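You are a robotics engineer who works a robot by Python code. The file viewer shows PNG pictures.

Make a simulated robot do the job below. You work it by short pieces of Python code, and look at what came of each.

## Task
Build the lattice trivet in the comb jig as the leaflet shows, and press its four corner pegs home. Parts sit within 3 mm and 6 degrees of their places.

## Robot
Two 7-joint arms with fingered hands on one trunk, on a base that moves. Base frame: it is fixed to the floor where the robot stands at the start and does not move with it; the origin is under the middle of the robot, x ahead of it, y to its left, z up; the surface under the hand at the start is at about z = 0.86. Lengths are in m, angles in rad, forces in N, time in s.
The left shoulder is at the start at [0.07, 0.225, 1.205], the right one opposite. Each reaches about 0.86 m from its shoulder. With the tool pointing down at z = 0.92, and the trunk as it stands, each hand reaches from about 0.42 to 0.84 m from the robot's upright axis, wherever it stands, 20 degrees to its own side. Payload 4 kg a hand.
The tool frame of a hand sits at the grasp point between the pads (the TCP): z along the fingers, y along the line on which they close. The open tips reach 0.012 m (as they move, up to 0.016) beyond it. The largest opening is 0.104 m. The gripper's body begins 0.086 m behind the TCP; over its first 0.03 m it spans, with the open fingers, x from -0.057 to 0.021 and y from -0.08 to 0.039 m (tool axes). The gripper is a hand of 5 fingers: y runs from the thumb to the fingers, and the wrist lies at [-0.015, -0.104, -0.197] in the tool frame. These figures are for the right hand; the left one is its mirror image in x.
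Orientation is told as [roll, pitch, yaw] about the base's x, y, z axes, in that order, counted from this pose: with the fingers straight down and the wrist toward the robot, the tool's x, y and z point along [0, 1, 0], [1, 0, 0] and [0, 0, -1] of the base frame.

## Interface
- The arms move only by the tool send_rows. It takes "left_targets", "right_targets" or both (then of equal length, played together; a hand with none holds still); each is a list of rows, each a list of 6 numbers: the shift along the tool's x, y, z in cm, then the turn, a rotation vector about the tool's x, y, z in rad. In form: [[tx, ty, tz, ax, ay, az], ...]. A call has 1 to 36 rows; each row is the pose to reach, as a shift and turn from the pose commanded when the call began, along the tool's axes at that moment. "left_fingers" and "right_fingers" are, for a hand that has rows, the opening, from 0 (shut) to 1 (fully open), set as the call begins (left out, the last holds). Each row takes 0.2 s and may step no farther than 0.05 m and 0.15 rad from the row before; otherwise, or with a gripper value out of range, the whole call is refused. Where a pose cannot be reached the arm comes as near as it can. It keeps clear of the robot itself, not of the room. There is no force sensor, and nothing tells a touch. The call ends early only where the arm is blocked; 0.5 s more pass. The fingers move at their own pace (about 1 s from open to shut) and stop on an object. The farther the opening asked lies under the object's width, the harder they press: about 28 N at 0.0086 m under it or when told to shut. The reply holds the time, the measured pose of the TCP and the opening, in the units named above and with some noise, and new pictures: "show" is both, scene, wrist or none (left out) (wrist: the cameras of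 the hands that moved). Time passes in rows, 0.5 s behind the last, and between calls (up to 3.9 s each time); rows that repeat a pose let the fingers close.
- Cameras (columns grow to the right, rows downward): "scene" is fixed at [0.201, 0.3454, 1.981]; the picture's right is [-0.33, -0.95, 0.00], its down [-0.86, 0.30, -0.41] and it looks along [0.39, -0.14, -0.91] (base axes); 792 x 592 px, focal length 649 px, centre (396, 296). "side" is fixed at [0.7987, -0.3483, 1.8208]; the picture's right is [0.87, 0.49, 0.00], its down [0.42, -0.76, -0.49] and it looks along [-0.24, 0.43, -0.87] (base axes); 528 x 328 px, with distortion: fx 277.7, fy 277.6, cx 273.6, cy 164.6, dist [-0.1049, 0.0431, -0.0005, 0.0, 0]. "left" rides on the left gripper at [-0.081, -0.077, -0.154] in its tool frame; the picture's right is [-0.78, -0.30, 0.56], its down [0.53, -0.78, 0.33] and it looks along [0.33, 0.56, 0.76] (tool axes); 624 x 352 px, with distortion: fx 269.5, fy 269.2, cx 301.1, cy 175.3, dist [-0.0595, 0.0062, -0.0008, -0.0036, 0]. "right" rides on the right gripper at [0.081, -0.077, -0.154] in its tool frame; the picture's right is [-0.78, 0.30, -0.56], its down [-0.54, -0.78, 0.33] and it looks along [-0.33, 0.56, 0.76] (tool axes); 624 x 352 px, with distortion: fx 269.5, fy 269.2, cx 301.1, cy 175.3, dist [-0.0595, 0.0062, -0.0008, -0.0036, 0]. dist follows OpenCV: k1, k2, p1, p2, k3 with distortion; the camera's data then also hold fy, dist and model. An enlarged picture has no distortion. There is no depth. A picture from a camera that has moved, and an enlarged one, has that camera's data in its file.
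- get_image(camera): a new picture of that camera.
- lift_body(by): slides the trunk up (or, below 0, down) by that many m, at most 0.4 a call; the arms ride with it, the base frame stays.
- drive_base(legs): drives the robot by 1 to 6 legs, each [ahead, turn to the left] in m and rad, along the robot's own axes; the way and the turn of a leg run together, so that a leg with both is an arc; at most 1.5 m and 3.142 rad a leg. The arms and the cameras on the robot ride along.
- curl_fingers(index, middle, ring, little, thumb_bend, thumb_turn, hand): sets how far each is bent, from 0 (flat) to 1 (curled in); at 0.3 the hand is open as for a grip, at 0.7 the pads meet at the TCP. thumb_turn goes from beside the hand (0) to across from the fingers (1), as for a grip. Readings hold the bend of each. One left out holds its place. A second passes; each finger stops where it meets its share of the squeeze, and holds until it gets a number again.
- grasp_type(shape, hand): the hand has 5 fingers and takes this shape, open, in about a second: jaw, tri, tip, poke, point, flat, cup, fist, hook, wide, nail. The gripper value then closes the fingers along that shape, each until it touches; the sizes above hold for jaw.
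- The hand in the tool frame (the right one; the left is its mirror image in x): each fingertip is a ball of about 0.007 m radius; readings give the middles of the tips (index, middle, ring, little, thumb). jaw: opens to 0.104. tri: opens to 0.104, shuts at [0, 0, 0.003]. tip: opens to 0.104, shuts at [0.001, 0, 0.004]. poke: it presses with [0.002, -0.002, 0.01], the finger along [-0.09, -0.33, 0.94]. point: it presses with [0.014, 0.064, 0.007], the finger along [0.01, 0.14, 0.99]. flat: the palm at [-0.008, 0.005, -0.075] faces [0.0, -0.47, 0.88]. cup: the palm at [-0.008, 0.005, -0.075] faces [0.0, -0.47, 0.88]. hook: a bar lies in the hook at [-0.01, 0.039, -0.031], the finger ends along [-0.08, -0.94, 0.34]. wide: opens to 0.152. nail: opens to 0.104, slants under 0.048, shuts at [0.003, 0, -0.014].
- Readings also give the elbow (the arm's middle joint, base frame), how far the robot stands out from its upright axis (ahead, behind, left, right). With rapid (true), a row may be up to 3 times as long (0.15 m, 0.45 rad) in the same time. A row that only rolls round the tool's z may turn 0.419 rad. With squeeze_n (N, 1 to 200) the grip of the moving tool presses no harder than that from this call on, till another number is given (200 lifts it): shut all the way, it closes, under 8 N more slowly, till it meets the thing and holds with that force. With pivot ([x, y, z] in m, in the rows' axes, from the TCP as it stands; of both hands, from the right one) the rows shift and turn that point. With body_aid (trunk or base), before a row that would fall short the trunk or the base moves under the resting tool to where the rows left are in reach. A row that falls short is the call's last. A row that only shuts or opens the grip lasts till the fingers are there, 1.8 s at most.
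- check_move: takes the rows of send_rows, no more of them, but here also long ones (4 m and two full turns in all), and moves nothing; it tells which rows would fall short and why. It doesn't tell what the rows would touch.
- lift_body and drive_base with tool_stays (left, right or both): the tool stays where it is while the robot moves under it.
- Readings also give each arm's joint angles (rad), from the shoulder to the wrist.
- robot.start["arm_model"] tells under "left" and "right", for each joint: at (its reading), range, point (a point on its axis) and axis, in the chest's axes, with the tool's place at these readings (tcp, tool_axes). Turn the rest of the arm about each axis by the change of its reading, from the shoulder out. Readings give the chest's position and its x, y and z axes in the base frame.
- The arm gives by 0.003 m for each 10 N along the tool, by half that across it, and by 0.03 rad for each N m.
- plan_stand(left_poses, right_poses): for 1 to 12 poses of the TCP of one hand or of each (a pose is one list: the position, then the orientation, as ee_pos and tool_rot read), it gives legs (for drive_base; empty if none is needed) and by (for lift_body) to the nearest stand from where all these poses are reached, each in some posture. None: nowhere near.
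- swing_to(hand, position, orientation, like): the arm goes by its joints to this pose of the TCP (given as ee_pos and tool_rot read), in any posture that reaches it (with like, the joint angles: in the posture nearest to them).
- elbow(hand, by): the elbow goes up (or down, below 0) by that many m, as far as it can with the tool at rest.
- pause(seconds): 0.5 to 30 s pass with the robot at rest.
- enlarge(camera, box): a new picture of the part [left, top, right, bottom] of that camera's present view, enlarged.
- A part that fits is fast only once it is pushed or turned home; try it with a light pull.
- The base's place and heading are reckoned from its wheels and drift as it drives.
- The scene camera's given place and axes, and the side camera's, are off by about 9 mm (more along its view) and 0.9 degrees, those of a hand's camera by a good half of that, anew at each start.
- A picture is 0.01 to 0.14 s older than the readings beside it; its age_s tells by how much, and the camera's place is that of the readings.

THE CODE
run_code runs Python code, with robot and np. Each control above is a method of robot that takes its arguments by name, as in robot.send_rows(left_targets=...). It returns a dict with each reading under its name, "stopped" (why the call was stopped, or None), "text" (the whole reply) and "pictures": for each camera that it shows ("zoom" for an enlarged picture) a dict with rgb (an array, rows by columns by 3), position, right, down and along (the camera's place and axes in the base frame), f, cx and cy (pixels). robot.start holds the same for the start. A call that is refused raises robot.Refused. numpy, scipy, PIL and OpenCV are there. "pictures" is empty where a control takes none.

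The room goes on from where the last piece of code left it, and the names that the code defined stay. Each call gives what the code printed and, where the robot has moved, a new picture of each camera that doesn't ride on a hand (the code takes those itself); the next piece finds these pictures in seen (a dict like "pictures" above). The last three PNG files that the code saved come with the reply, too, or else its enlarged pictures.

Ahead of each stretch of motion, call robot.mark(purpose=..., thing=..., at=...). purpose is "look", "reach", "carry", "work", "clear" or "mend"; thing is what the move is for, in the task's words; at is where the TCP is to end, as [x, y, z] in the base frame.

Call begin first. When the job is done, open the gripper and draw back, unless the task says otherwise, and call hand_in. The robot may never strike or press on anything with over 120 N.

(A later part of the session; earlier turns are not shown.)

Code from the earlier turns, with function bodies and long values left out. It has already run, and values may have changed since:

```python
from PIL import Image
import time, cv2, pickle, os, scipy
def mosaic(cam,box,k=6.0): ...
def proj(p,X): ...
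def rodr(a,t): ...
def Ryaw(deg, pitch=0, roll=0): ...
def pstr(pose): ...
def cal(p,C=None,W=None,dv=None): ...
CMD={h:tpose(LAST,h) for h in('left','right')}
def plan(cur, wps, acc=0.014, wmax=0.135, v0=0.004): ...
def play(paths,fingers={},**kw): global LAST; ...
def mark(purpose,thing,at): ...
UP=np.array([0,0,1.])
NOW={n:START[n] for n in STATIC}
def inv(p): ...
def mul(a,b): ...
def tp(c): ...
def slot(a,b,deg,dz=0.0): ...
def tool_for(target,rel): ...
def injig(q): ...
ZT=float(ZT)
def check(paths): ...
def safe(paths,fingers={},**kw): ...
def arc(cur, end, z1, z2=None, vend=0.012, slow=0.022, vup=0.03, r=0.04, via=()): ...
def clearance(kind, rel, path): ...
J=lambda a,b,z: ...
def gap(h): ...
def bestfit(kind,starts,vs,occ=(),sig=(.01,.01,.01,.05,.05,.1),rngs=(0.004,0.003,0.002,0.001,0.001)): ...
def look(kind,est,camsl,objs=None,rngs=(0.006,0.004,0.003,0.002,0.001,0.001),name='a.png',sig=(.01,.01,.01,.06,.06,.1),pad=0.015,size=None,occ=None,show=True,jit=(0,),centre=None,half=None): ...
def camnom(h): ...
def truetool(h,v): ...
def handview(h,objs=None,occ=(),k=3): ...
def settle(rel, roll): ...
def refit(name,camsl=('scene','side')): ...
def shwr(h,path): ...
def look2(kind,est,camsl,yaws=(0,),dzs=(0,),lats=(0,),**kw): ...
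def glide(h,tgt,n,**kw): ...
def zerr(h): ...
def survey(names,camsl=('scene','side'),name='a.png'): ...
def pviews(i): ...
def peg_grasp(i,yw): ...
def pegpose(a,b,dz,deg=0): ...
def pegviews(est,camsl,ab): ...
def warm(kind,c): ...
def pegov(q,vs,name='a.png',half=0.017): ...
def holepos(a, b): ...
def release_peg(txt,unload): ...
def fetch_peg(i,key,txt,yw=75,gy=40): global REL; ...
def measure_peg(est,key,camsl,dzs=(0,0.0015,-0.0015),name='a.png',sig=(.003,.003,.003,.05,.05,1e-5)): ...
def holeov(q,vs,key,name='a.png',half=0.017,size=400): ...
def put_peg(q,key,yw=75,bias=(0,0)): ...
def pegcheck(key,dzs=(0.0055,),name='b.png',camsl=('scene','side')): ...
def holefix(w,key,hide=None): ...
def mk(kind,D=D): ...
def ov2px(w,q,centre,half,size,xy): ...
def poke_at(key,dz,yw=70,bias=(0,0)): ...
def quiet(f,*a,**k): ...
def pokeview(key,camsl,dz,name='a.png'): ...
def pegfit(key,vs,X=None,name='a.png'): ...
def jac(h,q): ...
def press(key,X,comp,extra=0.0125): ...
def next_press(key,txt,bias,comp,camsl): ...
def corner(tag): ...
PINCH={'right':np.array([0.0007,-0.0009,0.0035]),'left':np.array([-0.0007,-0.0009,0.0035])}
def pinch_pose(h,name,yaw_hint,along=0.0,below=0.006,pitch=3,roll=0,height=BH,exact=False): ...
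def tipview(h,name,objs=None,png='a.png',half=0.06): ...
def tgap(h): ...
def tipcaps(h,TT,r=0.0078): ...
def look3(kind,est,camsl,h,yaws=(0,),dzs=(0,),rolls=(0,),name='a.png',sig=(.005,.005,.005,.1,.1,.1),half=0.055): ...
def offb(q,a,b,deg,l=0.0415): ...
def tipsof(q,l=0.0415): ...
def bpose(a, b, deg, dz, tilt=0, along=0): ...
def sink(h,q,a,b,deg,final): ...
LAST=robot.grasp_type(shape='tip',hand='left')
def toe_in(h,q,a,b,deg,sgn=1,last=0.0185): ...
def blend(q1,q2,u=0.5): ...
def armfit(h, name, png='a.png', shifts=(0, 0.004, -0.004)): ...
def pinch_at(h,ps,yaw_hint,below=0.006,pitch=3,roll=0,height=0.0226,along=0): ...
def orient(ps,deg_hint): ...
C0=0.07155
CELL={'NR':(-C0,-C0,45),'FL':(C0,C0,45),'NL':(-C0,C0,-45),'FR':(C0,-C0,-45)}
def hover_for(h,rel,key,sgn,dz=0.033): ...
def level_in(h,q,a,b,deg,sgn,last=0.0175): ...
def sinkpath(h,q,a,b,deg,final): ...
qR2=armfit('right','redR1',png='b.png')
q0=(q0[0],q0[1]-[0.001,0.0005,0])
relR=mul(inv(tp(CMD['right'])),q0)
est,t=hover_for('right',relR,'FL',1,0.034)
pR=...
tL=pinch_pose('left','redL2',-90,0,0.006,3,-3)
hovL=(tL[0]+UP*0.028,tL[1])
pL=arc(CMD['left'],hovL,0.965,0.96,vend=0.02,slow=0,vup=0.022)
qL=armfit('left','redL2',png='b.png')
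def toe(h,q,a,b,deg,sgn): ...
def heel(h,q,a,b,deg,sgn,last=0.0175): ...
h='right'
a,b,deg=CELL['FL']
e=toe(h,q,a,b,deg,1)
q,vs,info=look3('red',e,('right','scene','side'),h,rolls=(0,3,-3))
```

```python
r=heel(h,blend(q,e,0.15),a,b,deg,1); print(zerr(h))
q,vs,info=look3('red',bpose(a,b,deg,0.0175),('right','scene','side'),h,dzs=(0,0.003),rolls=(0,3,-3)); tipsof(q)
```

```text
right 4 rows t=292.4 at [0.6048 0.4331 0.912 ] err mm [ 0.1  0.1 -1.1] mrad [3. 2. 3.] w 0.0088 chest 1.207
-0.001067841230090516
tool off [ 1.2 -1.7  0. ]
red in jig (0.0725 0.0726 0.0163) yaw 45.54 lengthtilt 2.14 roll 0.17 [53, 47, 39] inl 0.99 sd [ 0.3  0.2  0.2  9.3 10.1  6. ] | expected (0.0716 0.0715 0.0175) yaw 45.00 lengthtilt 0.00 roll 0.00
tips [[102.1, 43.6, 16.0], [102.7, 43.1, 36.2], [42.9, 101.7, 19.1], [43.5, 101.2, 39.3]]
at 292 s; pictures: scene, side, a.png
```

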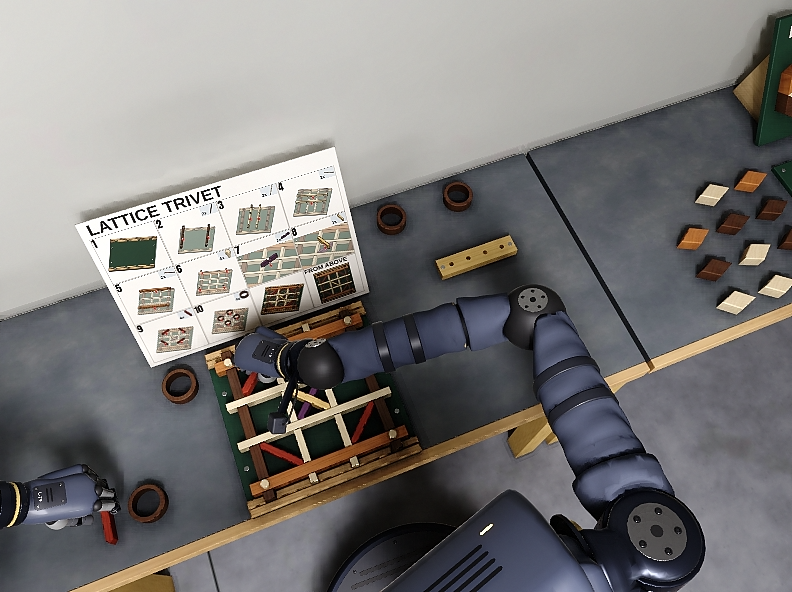

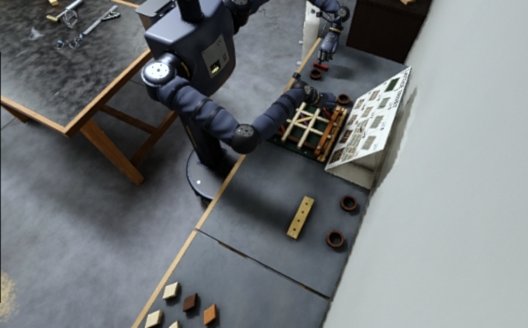

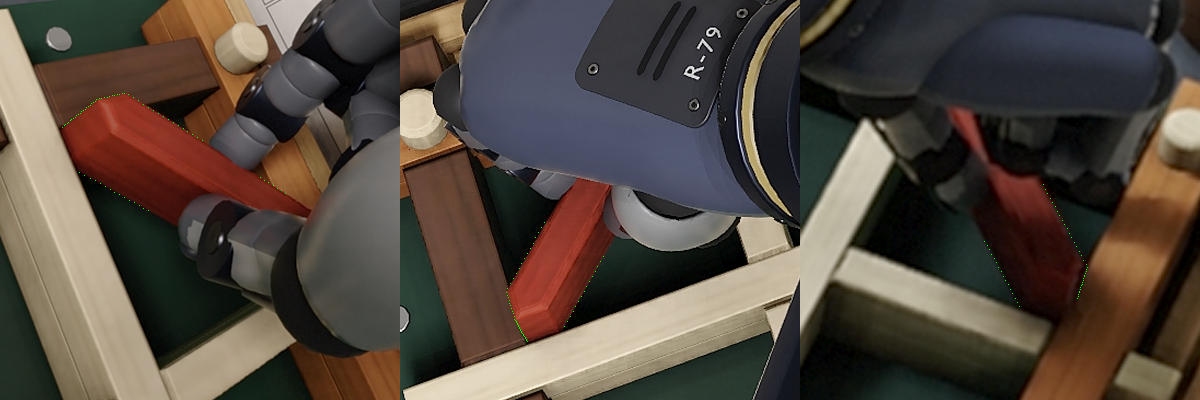

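```python
h='right'; a,b,deg=CELL['FL']
qb=blend(q,bpose(a,b,deg,injig(q)[1][2]+0.001),0.5)
qL0=(qL[0],qL[1]*[1,1,0]+UP*(ZT-0.001)); gL=pinch_at('left',qL0,-90,roll=-3)
pL=plan(CMD['left'],[(gL[0]+UP*0.016,gL[1],0.008,0.006),(gL[0],gL[1],0.006)])
r=safe({'right':sinkpath(h,qb,a,b,deg,0.0012),'left':pL}); print(zerr(h),tgap(h))
q,vs,info=look3('red',bpose(a,b,deg,0.001),('right','scene','side'),h,dzs=(0,0.003),sig=(.003,.003,.005,.03,.03,.05)); tipsof(q)
for n in ['ringR1','ringR2','ringLF','ringLN']:
    try: refit(n)
    except Exception as e: print(n,e)
```

```text
right 5 rows t=293.9 at [0.6038 0.432  0.8968] err mm [-0.1 -0.7 -0.6] mrad [-2.  4. -4.] w 0.0088 chest 1.208
left 5 rows t=293.9 at [0.4575 0.7219 0.8846] err mm [-0.9 -0.4  0.8] mrad [ 0.  1. -0.] w 0.0240 chest 1.208
-0.0006091648676966877 0.007299999999999999
tool off [ 0.6 -1.5  0. ]
red in jig (0.0711 0.0722 0.0011) yaw 45.19 lengthtilt 0.88 roll 0.30 [27, 23, 16] inl 0.97 sd [ 0.4  0.5  0.4 15.6 14.5  9. ] | expected (0.0716 0.0715 0.0010) yaw 45.00 lengthtilt 0.00 roll 0.00
tips [[100.6, 42.9, 1.6], [100.9, 42.8, 21.8], [41.7, 101.4, 2.9], [42.0, 101.3, 23.1]]
ringR1 moved [ 0.  -0.  -0.1] 0.0 [271, 264] 0.96
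ringR2 moved [ 0.  -0.  -0.1] -0.0 [271, 264] 0.93
ringLF moved [ 0.1  0.1 -0.3] 0.0 [271, 212] 0.9
ringLN moved [ 0.1  0.1 -0.1] 0.0 [271, 262] 0.93
at 294 s; pictures: scene, side, a.png
```

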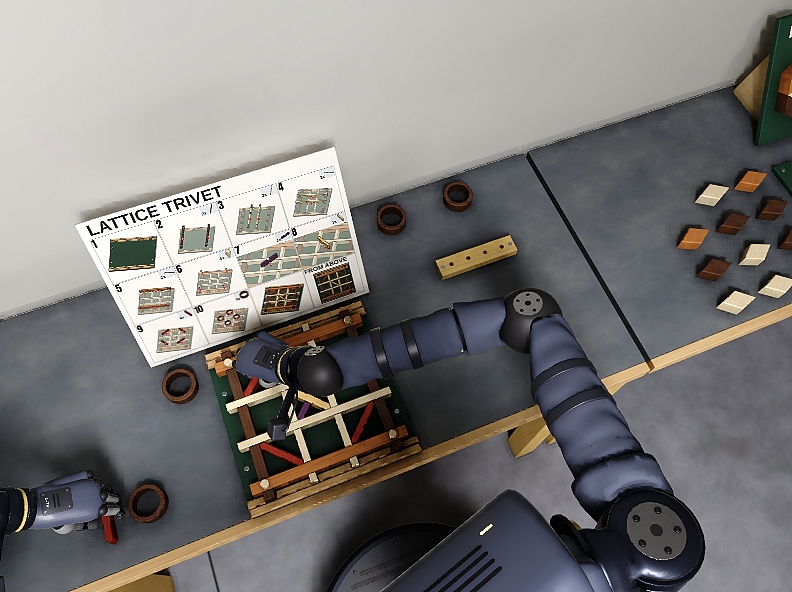

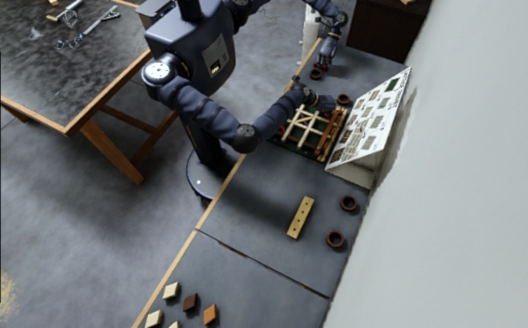

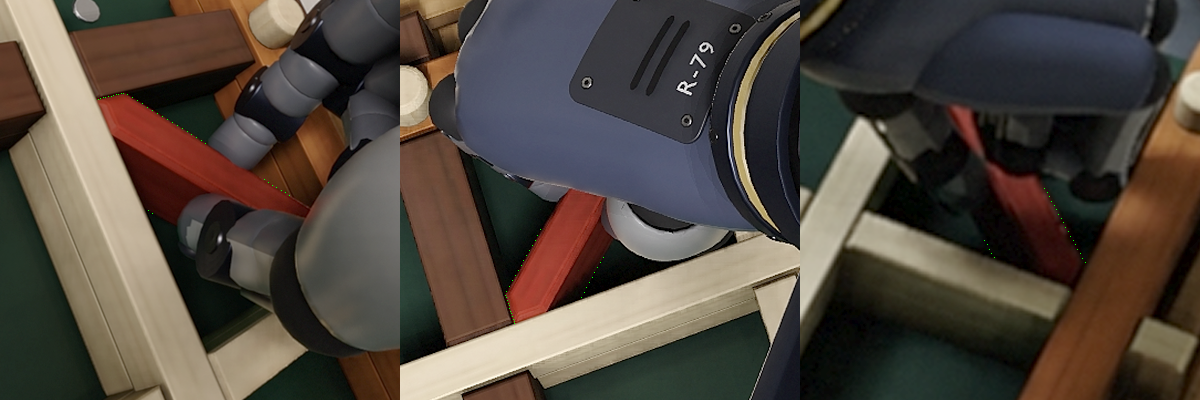

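```python
mark('clear','red brace',CMD['right'][0]+UP*0.06)
play({'left':[CMD['left']],'right':[CMD['right']]},{'left':0.0,'right':0.22},squeeze_n=8); print(tgap('right'),tgap('left'))
NOW['redFL']=('red',slot(*CELL['FL']))
qL2=armfit('left','redL2',png='b.png')
RH=0.0232
def ringgrip(h,c,yaw,below=0.005,pitch=1.5,roll=0):
    T=Ryaw(yaw,pitch,roll); return (np.array(c)+UP*(RH-below)-T@PINCH[h],T)
tR=ringgrip('right',NOW['ringR2'][1][1],0); hovR=(tR[0]+UP*0.026-[0.003,0,0],tR[1])
pR=arc(CMD['right'],hovR,0.97,0.955,vend=0.02,slow=0,vup=0.022,via=[(np.array([0.63,0.10,0.97]),Ryaw(18,3,0),0.045,0.08)])
print(len(pR),shwr('right',pR+[tR]),check({'right':pR+[tR]}))
for n in ['ringR1','ringR2','ringLF','ringLN']: print(n,pstr(injig(NOW[n][1])))
```

```text
left 1 rows t=295.4 at [0.4578 0.722  0.8847] err mm [-0.6 -0.3  0.9] mrad [ 0. -1.  1.] w 0.0079 chest 1.208
right 1 rows t=295.4 at [0.6038 0.4321 0.8973] err mm [-0.1 -0.6 -0.1] mrad [-2.  4. -4.] w 0.0219 chest 1.208
0.0233 0.008100000000000001
redL2 vs NOW [-0.8  4.5 -0.2] yaw 89.43 91.55 [66] inl 1.00 cam tool off [-0.6  0.1  0.3]
20 (np.float64(0.378), np.float64(0.614)) True
ringR1 (0.2961 -0.2685 -0.0119) yaw -0.40 lengthtilt 0.00 roll 0.00
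ringR2 (0.2984 -0.4141 -0.0119) yaw -0.77 lengthtilt 0.00 roll 0.00
ringLF (0.1102 0.2031 -0.0122) yaw -3.29 lengthtilt 0.00 roll 0.00
ringLN (-0.0648 0.2984 -0.0119) yaw -1.48 lengthtilt 0.00 roll 0.00
at 295 s; pictures: scene, side, b.png
```

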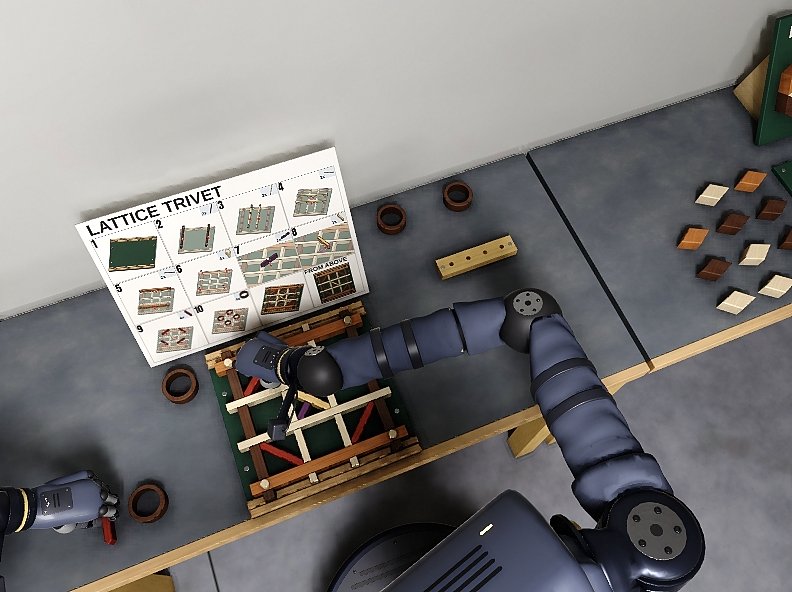

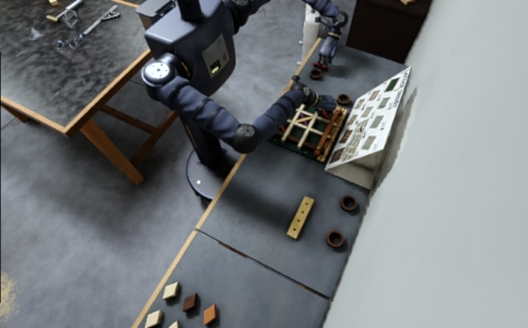

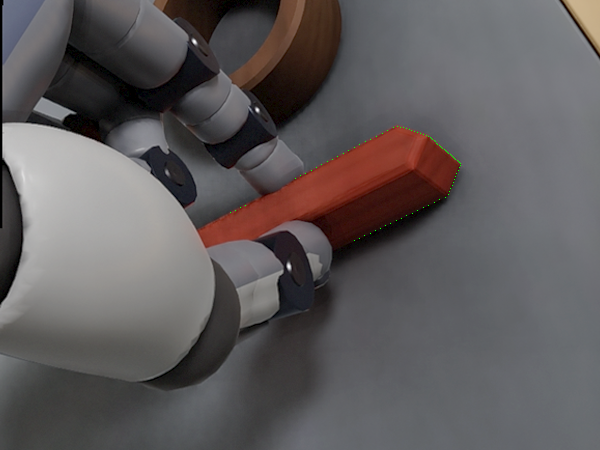

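```python
NOW.pop('redL2')
q0=orient((qL2[0],qL2[1]*[1,1,0]+UP*(ZT-0.001)),-90); relL=mul(inv(tp(CMD['left'])),q0)
est,t=hover_for('left',relL,'FR',-1,0.034)
pL=arc(CMD['left'],t,0.962,0.96,vend=0.008,slow=0.01,vup=0.02)
wait=(hovR[0]+np.array([-0.06,0.012,0.035]),hovR[1]); c=CMD['right']
pR=plan(c,[(np.r_[c[0][:2],0.97],c[1],0.022,0.04),(np.array([0.63,0.10,0.97]),Ryaw(18,3,0),0.045,0.08),(wait[0],wait[1],0.045)])
print(len(pL),len(pR),shwr('left',pL),shwr('right',pR),clearance('red',relL,pL), min(np.linalg.norm(a_[0]-b_[0]) for a_,b_ in zip(pL,pR+[pR[-1]]*9)))
mark('carry','red brace',t[0]-UP*0.033)
r=safe({'right':pR,'left':pL})
q,vs,info=look3('red',est,('left','scene','side'),'left',yaws=(0,-3,3),rolls=(0,5,-5)); tipsof(q); print(tgap('left'))
```

```text
18 17 (np.float64(0.387), np.float64(0.491)) (np.float64(0.378), np.float64(0.541)) 0.07309170142041686 0.3243977136937358
right 18 rows t=299.5 at [ 0.7921 -0.0295  0.9468] err mm [ 1.1  1.3 -0.5] mrad [ 1. -4.  3.] w 0.0217 chest 1.207
left 18 rows t=299.5 at [0.6162 0.2876 0.9294] err mm [ 1.5 -1.1 -0.1] mrad [ 0. -0. -2.] w 0.0072 chest 1.207
tool off [-0.1  0.6  1.2]
red in jig (0.0719 -0.0733 0.0317) yaw -42.81 lengthtilt -4.63 roll 1.68 [65, 42, 61] inl 0.95 sd [ 0.2  0.2  0.3  8.6 10.1  5.5] | expected (0.0701 -0.0730 0.0340) yaw -45.00 lengthtilt -4.80 roll 0.00
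tips [[43.9, -103.6, 36.2], [45.4, -102.8, 56.3], [100.1, -42.9, 29.5], [101.6, -42.2, 49.6]]
0.008100000000000001
at 299 s; pictures: scene, side, a.png
```

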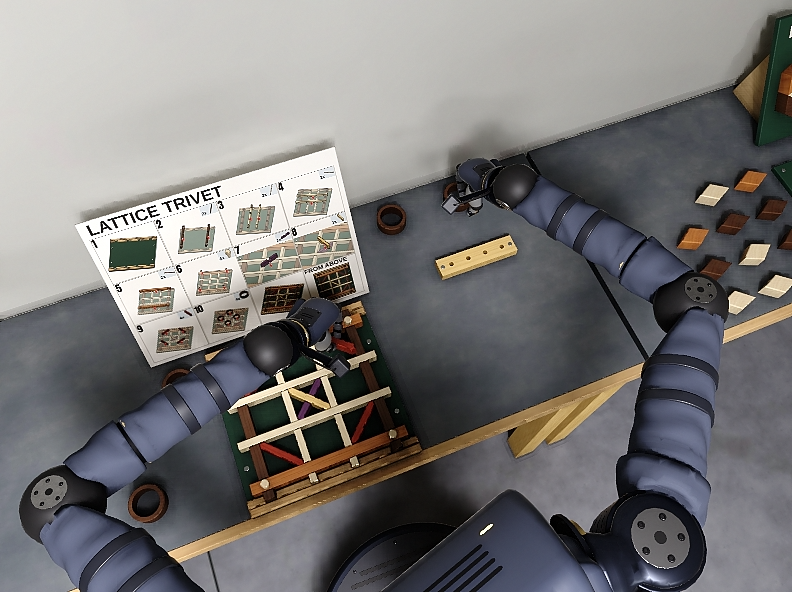

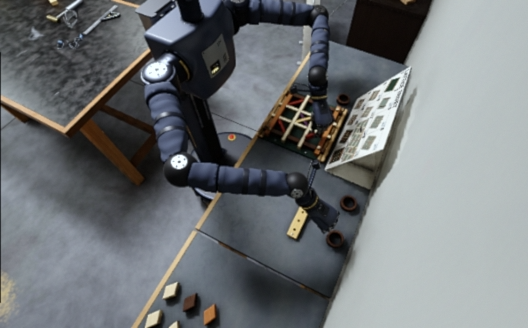

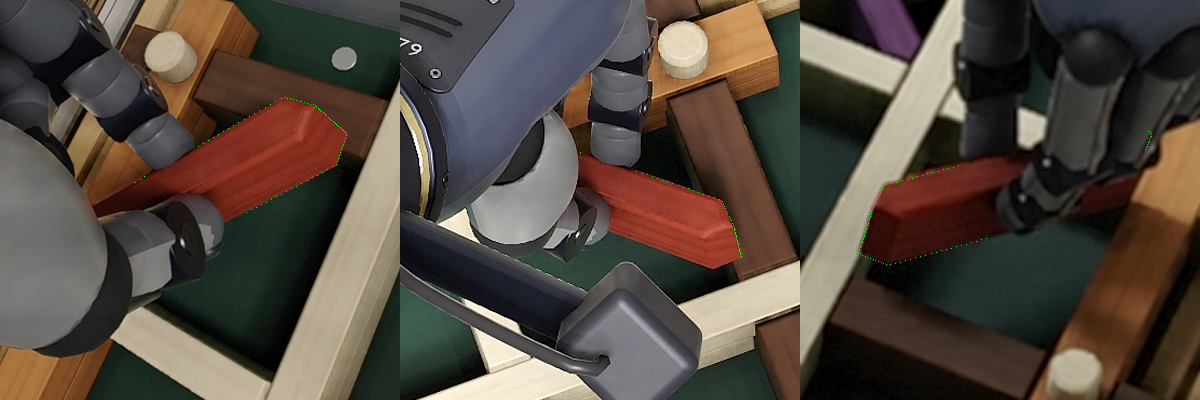

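```python
h='left'; a,b,deg=CELL['FR']
e=toe(h,q,a,b,deg,-1); print(zerr(h))
q,vs,info=look3('red',e,('left','scene','side'),h,rolls=(0,3,-3)); tipsof(q)
```

```text
left 4 rows t=300.6 at [0.6118 0.2896 0.9224] err mm [-1.1 -0.2  0.8] mrad [-4.  8.  4.] w 0.0072 chest 1.207
0.0007535225759982556
tool off [-0.1  0.8  1.6]
red in jig (0.0704 -0.0727 0.0242) yaw -45.46 lengthtilt -5.90 roll -0.03 [63, 52, 78] inl 0.86 sd [0.2 0.1 0.2 7.2 9.1 4.5] | expected (0.0706 -0.0725 0.0238) yaw -45.00 lengthtilt -4.60 roll -0.00
tips [[41.0, -101.6, 29.7], [42.5, -100.2, 49.8], [99.9, -43.7, 21.1], [101.3, -42.2, 41.2]]
at 301 s; pictures: scene, side, a.png
```

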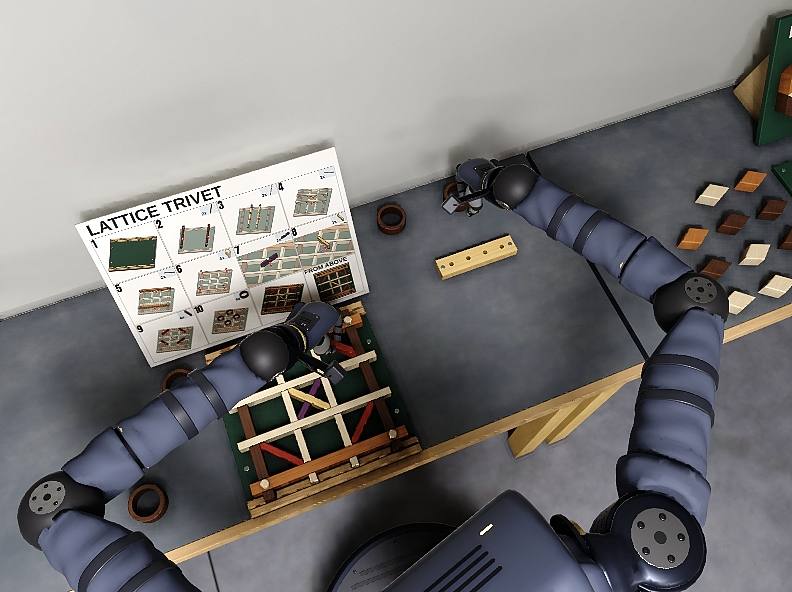

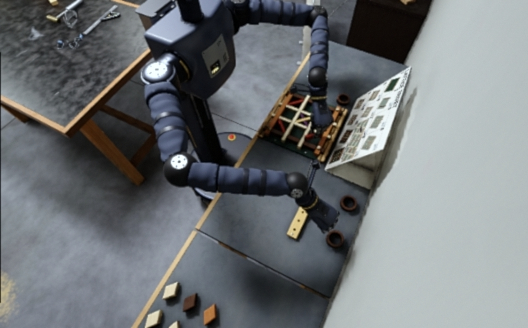

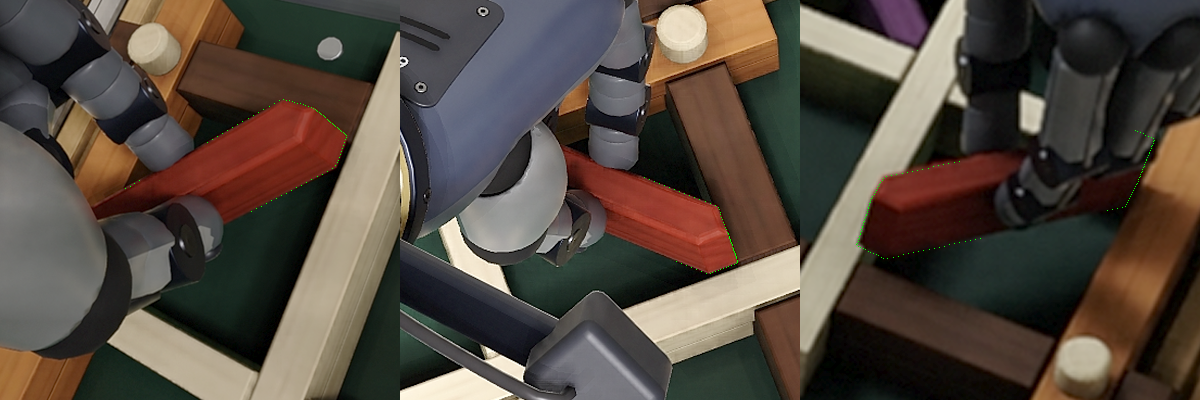

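```python
r=heel(h,blend(q,e,0.25),a,b,deg,-1); print(zerr(h))
q,vs,info=look3('red',bpose(a,b,deg,0.0175),('left','scene','side'),h,dzs=(0,0.003),rolls=(0,3,-3)); tipsof(q)
```

```text
left 4 rows t=301.7 at [0.6131 0.2896 0.9145] err mm [ 0.5  0.1 -0.6] mrad [-0.  3. -2.] w 0.0073 chest 1.207
-0.0005679121353454608
tool off [0.4 1.2 1.7]
red in jig (0.0718 -0.0716 0.0175) yaw -44.96 lengthtilt -1.12 roll 1.05 [52, 46, 69] inl 0.85 sd [0.2 0.1 0.2 8.4 8.8 4.4] | expected (0.0716 -0.0716 0.0175) yaw -45.00 lengthtilt 0.00 roll 0.00
tips [[42.5, -100.9, 19.5], [43.1, -100.9, 39.7], [101.2, -42.2, 17.9], [101.7, -42.2, 38.1]]
at 302 s; pictures: scene, side, a.png
```

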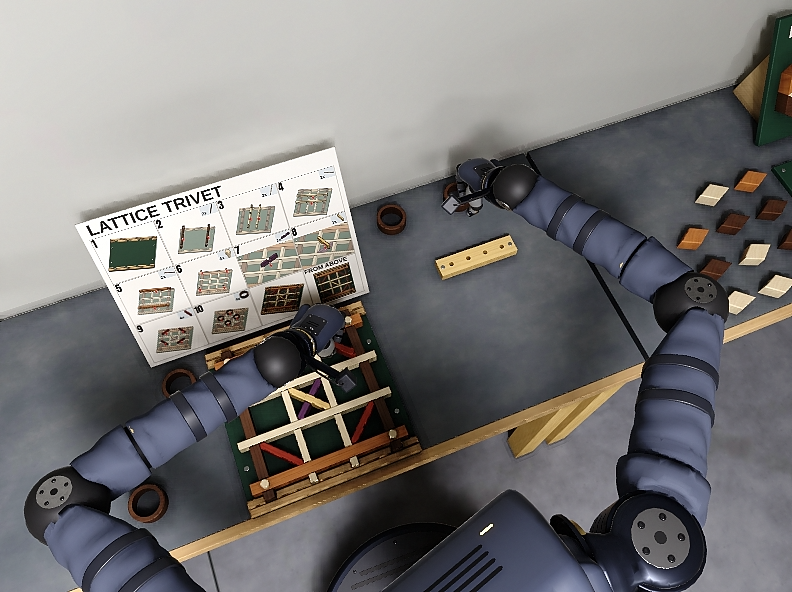

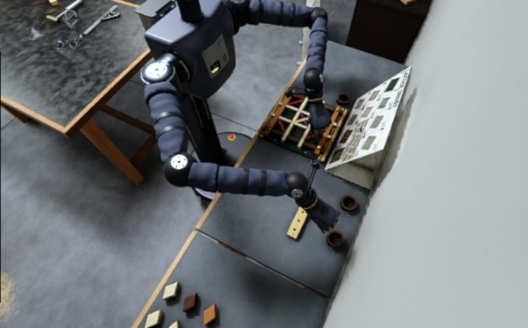

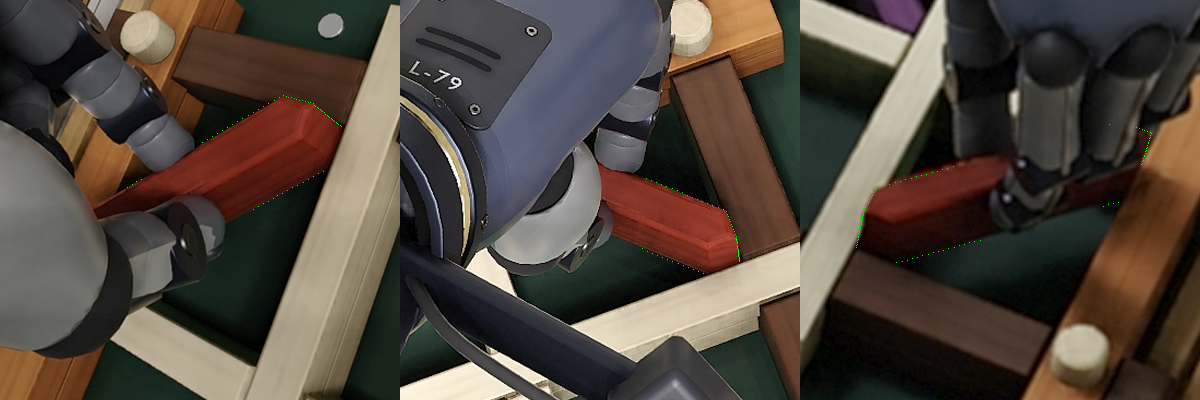

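```python
qFR=q
qc=armfit('right','ringR2',png='b.png')
m=mosaic('right',[0,0,624,352],2); v=cal(m); im=(255*(v['rgb']/255.)**0.7).astype(np.uint8).copy()
for aa,col in[(0.367,(255,0,0)),(0.347,(0,255,0))]:
    for bb in np.arange(-0.55,-0.15,0.004):
        X=J(aa,bb,0); X[2]=ZT
        if (X-v['position'])@v['along']>0.03:
            u=proj(v,X); 
            if 0<=u[0]<im.shape[1] and 0<=u[1]<im.shape[0]: cv2.circle(im,(int(u[0]),int(u[1])),1,col,-1)
Image.fromarray(im).save('a.png')
```

```text
ringR2 vs NOW [-0.2 -1.8 -0.1] yaw 1.59 1.61 [180] inl 1.00 cam tool off [1.4 0.2 0.8]
at 302 s; pictures: b.png, a.png
```

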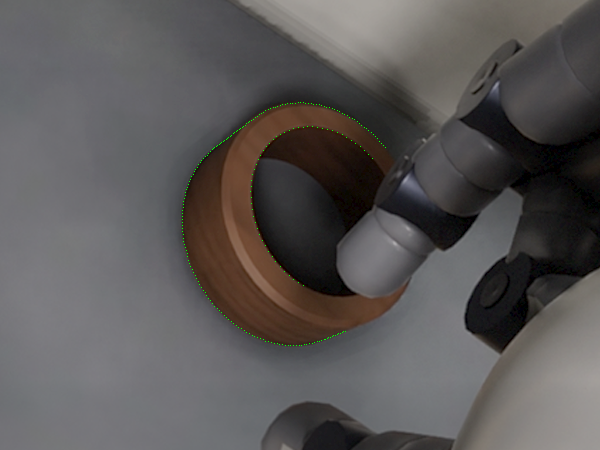

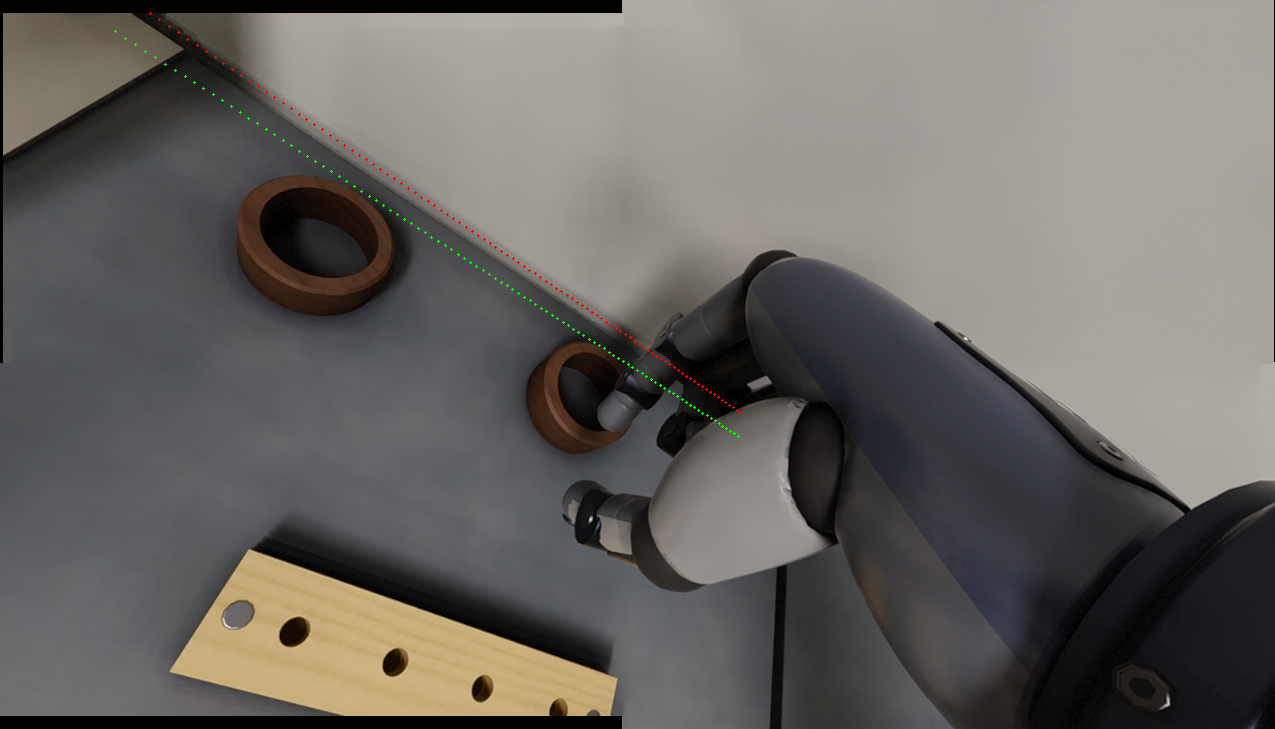

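```python
h='left'; a,b,deg=CELL['FR']
qb=blend(qFR,bpose(a,b,deg,injig(qFR)[1][2]),0.5)
cR=qc[1]*[1,1,0]+UP*(ZT-0.0003); tR=ringgrip('right',cR,0); hovR=(tR[0]+UP*0.022-[0.002,0,0],tR[1])
pR=plan(CMD['right'],[(hovR[0]+[-0.012,0,0.016],hovR[1],0.02,0.02),(hovR[0],hovR[1],0.012)])
r=safe({'left':sinkpath(h,qb,a,b,deg,0.0010),'right':pR},{'right':0.67}); print(zerr(h),tgap(h))
q,vs,info=look3('red',bpose(a,b,deg,0.001),('left','scene','side'),h,dzs=(0,0.003),sig=(.003,.003,.005,.03,.03,.05)); tipsof(q)
print(np.array(LAST['right_fingertips']),tgap('right'))
qc=armfit('right','ringR2',png='b.png')
```

```text
left 6 rows t=303.5 at [0.6121 0.2898 0.8985] err mm [-0.1  0.3 -0. ] mrad [-2.  7. -3.] w 0.0074 chest 1.207
right 6 rows t=303.5 at [ 0.8534 -0.0453  0.9078] err mm [ 1.6 -0.7 -0.3] mrad [ 1. -4.  5.] w 0.0706 chest 1.207
-4.880682041008555e-05 0.008499999999999999
tool off [0.3 1.2 2.3]
red in jig (0.0714 -0.0721 0.0019) yaw -45.54 lengthtilt -1.39 roll -1.00 [30, 28, 28] inl 0.91 sd [ 0.2  0.2  0.2 10.9 10.1  5.6] | expected (0.0716 -0.0716 0.0010) yaw -45.00 lengthtilt 0.00 roll 0.00
tips [[41.8, -101.1, 4.1], [41.9, -100.5, 24.3], [101.0, -43.0, 2.1], [101.1, -42.4, 22.3]]
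[[ 0.0002  0.0416  0.0042]
 [-0.009  -0.0041 -0.047 ]
 [-0.0246 -0.0068 -0.0563]
 [-0.0359 -0.0082 -0.0623]
 [-0.0001 -0.0431  0.0033]] 0.0707
ringR2 vs NOW [ 0.6 -1.5  0.1] yaw 1.46 1.61 [220] inl 0.99 cam tool off [ 0.8 -0.6 -0.7]
at 303 s; pictures: scene, side, a.png, b.png
```

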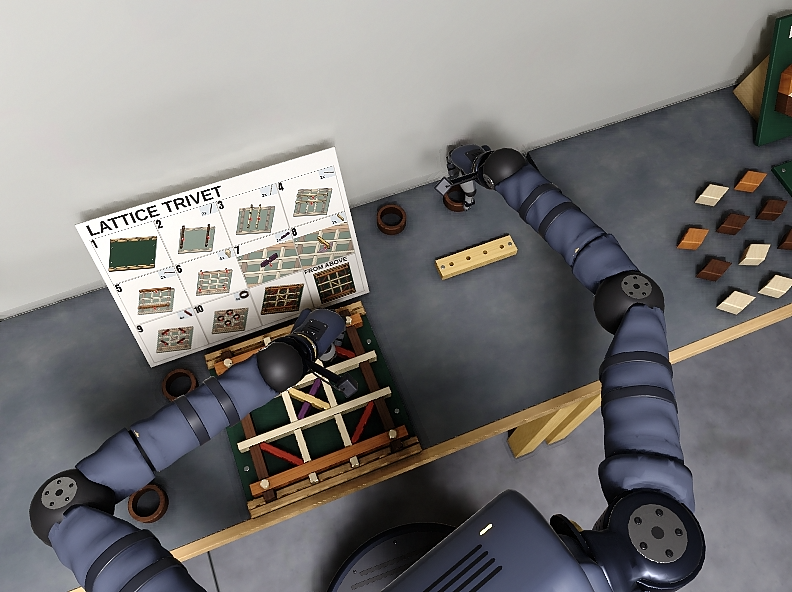

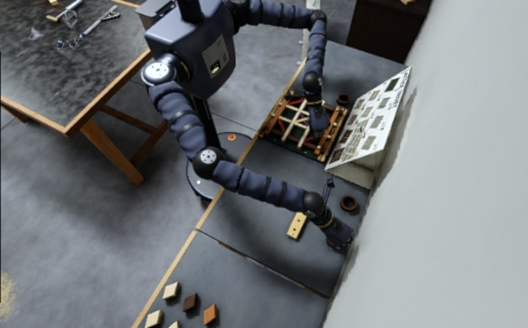

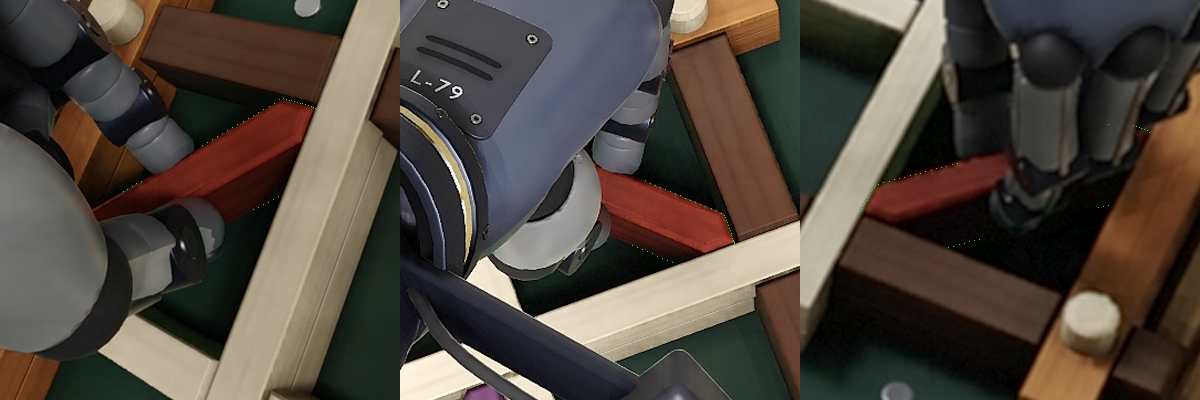

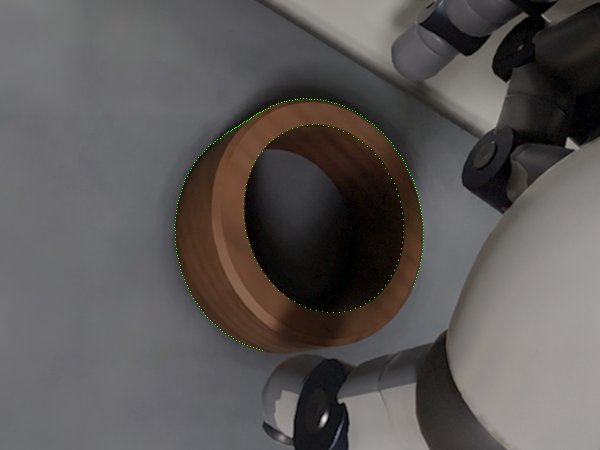

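```python
cR=qc[1]*[1,1,0]+UP*(ZT-0.0002); gR=ringgrip('right',cR,0,0.0055,0.7)
mark('reach','ring',gR[0])
pR=plan(CMD['right'],[(gR[0]+UP*0.014,gR[1],0.008,0.006),(gR[0],gR[1],0.006)])
r=safe({'right':pR,'left':[CMD['left']]},{'left':0.22}); print(zerr('right'),tgap('left'))
play({'left':[CMD['left']],'right':[CMD['right']]},{'left':0.22,'right':0.0},squeeze_n=8); print(tgap('right'),tgap('left'),np.array(LAST['right_fingertips'])[[0,4]])
NOW['redFR']=('red',slot(*CELL['FR']))
qc2=armfit('right','ringR2',png='b.png')
```

```text
right 4 rows t=304.8 at [ 0.8543 -0.0446  0.8865] err mm [-0.3 -0.3  0.8] mrad [ 1. -3.  2.] w 0.0706 chest 1.207
left 4 rows t=304.8 at [0.6121 0.2898 0.8987] err mm [-0.1  0.3  0.2] mrad [-2.  7. -3.] w 0.0221 chest 1.207
0.000792056684436937 0.024400000000000005
left 1 rows t=306.3 at [0.6121 0.2898 0.8987] err mm [-0.1  0.3  0.2] mrad [-2.  7. -3.] w 0.0225 chest 1.207
right 1 rows t=306.3 at [ 0.8544 -0.0445  0.8862] err mm [-0.2 -0.2  0.5] mrad [ 1. -3.  2.] w 0.0535 chest 1.207
0.0543 0.024400000000000005 [[-0.0003  0.0324  0.0048]
 [-0.0006 -0.0359  0.0024]]
ringR2 vs NOW [ 1.3 -1.  -1. ] yaw 1.44 1.61 [163] inl 1.00 cam tool off [ 0.7 -1.  -0.1]
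at 306 s; pictures: scene, side, b.png
```

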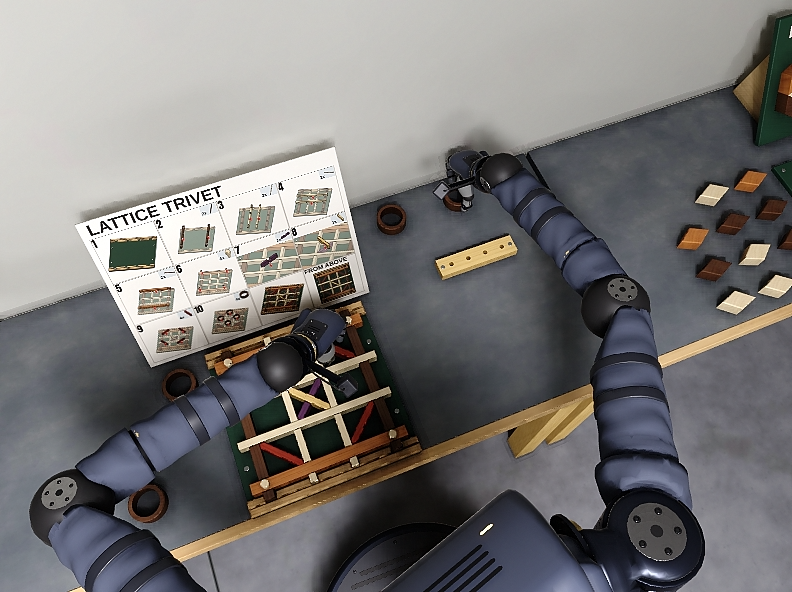

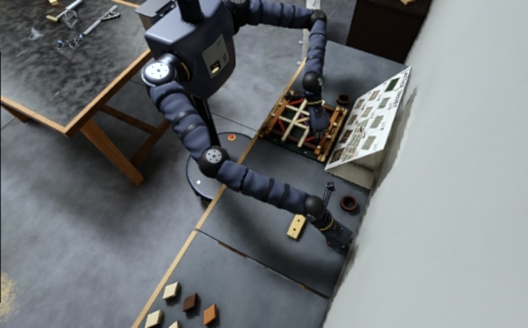

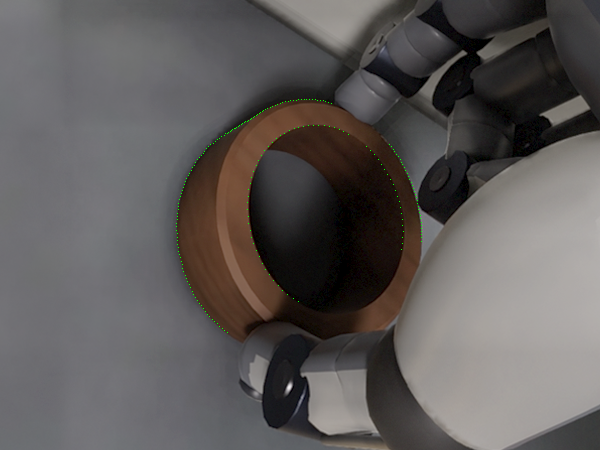

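```python
RC={'F':(C0,0),'N':(-C0,0),'L':(0,C0),'R':(0,-C0)}
def ringrel(h,c):
    # ring's pose in the tool, its x axis along the hand's heading
    T=CMD[h][1]; yw=np.arctan2(T[1,1],T[0,1]); return mul(inv(tp(CMD[h])),(rodr(UP,yw),np.array(c)))
NOW.pop('ringR2')
relR=ringrel('right',qc2[1]*[1,1,0]+UP*(ZT-0.0006))
est=slot(*RC['F'],45,0.030); t=tool_for(est,relR); t=(t[0]-np.array([0.0005,-0.0015,0.0]),t[1])
pR=arc(CMD['right'],t,0.955,0.958,vend=0.008,slow=0.01,vup=0.02,via=[(np.array([0.635,0.12,0.96]),Ryaw(22,0.7,0),0.045,0.08)])
tL=ringgrip('left',NOW['ringLN'][1][1],-42.6,0.0055,0.7,-6); c=CMD['left']
waitL=(tL[0]+np.array([0.012,-0.04,0.065]),tL[1])
pL=plan(c,[(np.r_[c[0][:2],0.965],c[1],0.022,0.04),(waitL[0],waitL[1],0.045)])
print(len(pL),len(pR),shwr('left',pL+[tL]),shwr('right',pR),clearance('ring',relR,pR), min(np.linalg.norm(a_[0]-b_[0]) for a_,b_ in zip(pR,pL+[pL[-1]]*19)))
mark('carry','ring',t[0]-UP*0.019)
r=safe({'right':pR,'left':pL})
SR=(.005,.005,.005,.1,.1,1e-5)
q,vs,info=look3('ring',est,('right','scene','side'),'right',rolls=(0,4,-4),sig=SR); print(tgap('right'),np.array(LAST['right_fingertips'])[[0,4]])
vs2=survey(['redFL','redFR','redNL','redNR'],name='c.png')
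```

```text
13 18 (np.float64(0.333), np.float64(0.416)) (np.float64(0.401), np.float64(0.615)) 0.06491412661416601 0.28612238264939277
right 18 rows t=310.3 at [0.6091 0.3634 0.9278] err mm [-0.7  0.4 -0.3] mrad [-1.  6.  0.] w 0.0537 chest 1.211
left 18 rows t=310.3 at [0.4739 0.6153 0.95  ] err mm [-0.2  0.4 -0.7] mrad [-1.  1.  2.] w 0.0225 chest 1.211
tool off [-0.3 -1.3  0.4]
ring in jig (0.0706 0.0003 0.0299) yaw 45.00 lengthtilt 0.69 roll -0.10 [161, 73, 118] inl 0.94 sd [0.1 0.1 0.1 5.3 4.9 0. ] | expected (0.0716 0.0000 0.0300) yaw 45.00 lengthtilt 0.00 roll 0.00
0.0543 [[-0.0003  0.0324  0.0048]
 [-0.0006 -0.0359  0.0024]]
redFL   (0.0710 0.0709 0.0032) yaw 44.01 lengthtilt -1.36 roll -0.05 [83, 0] inl 0.95
redFR   (0.0711 -0.0708 0.0010) yaw -44.90 lengthtilt -0.01 roll -0.40 [0, 65] inl 0.80
redNL   (-0.0720 0.0717 -0.0006) yaw -44.88 lengthtilt -0.22 roll -0.01 [78, 0] inl 1.00
redNR   (-0.0715 -0.0711 0.0006) yaw 44.28 lengthtilt -0.54 roll 0.00 [101, 3] inl 0.94
at 310 s; pictures: scene, side, a.png, c.png
```

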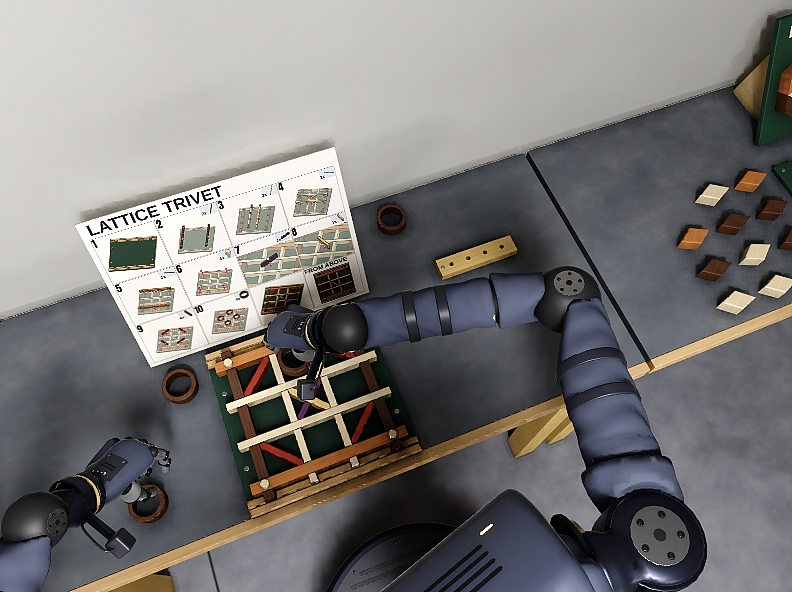

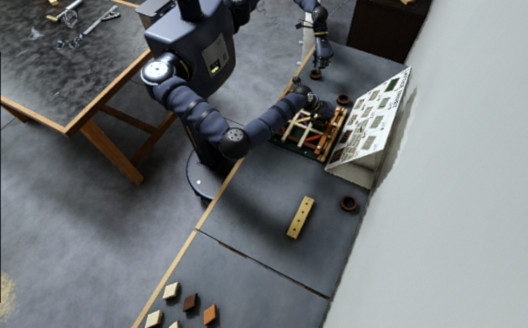

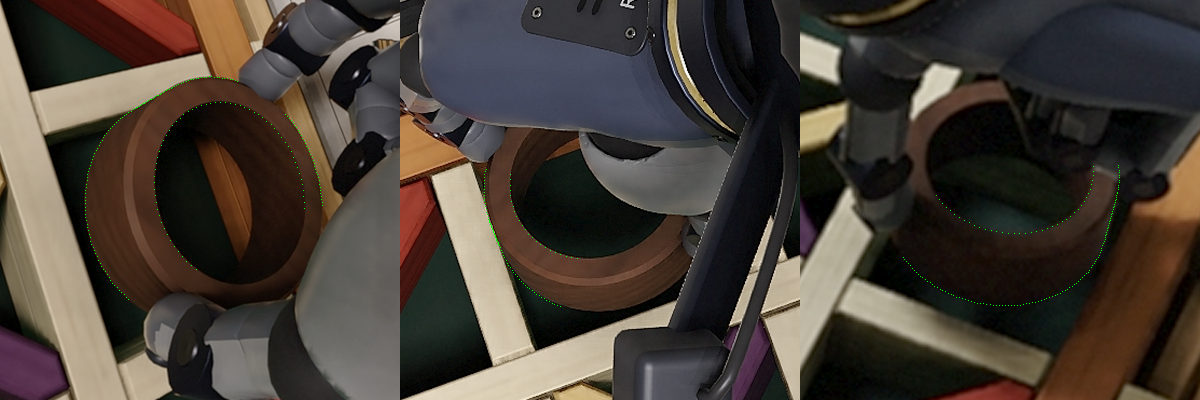

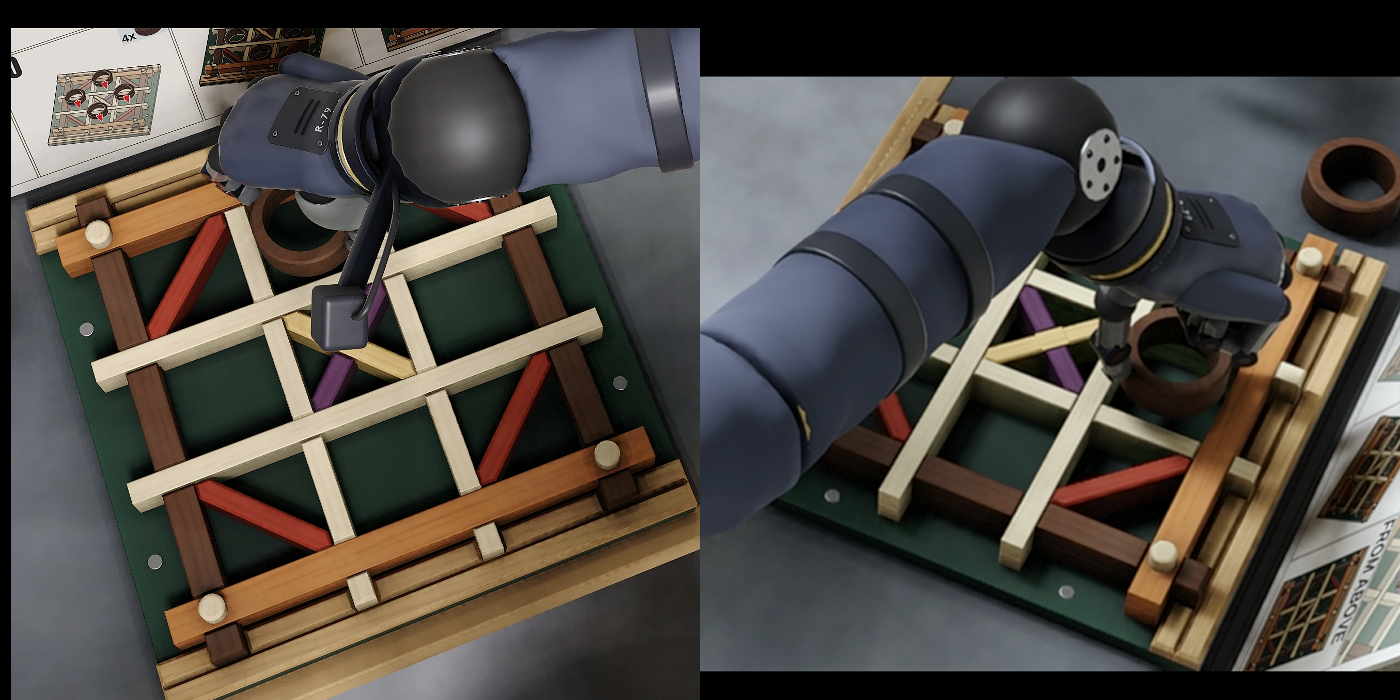

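```python
def ring_in(h,q,key,deg,zs):
    rel=mul(inv(tp(CMD[h])),q); return [tool_for(slot(*RC[key],deg,z),rel) for z in zs]
h='right'
r=play({h:ring_in(h,q,'F',45,[0.0275,0.0255,0.0238,0.022,0.0198])}); print(zerr(h),tgap(h))
q,vs,info=look3('ring',slot(*RC['F'],45,0.0198),('right','scene','side'),h,dzs=(0,0.003),sig=SR)
```

```text
right 5 rows t=311.6 at [0.6101 0.3639 0.919 ] err mm [-0.6  0.9  1.1] mrad [ 1. -2. -2.] w 0.0532 chest 1.210
0.0010572109794484419 0.05439999999999999
tool off [-0.  -0.7  1.4]
ring in jig (0.0727 -0.0002 0.0212) yaw 44.99 lengthtilt -4.01 roll -0.22 [152, 75, 114] inl 0.86 sd [0.1 0.1 0.1 5.5 5.  0. ] | expected (0.0716 0.0000 0.0198) yaw 45.00 lengthtilt 0.00 roll 0.00
at 312 s; pictures: scene, side, a.png
```

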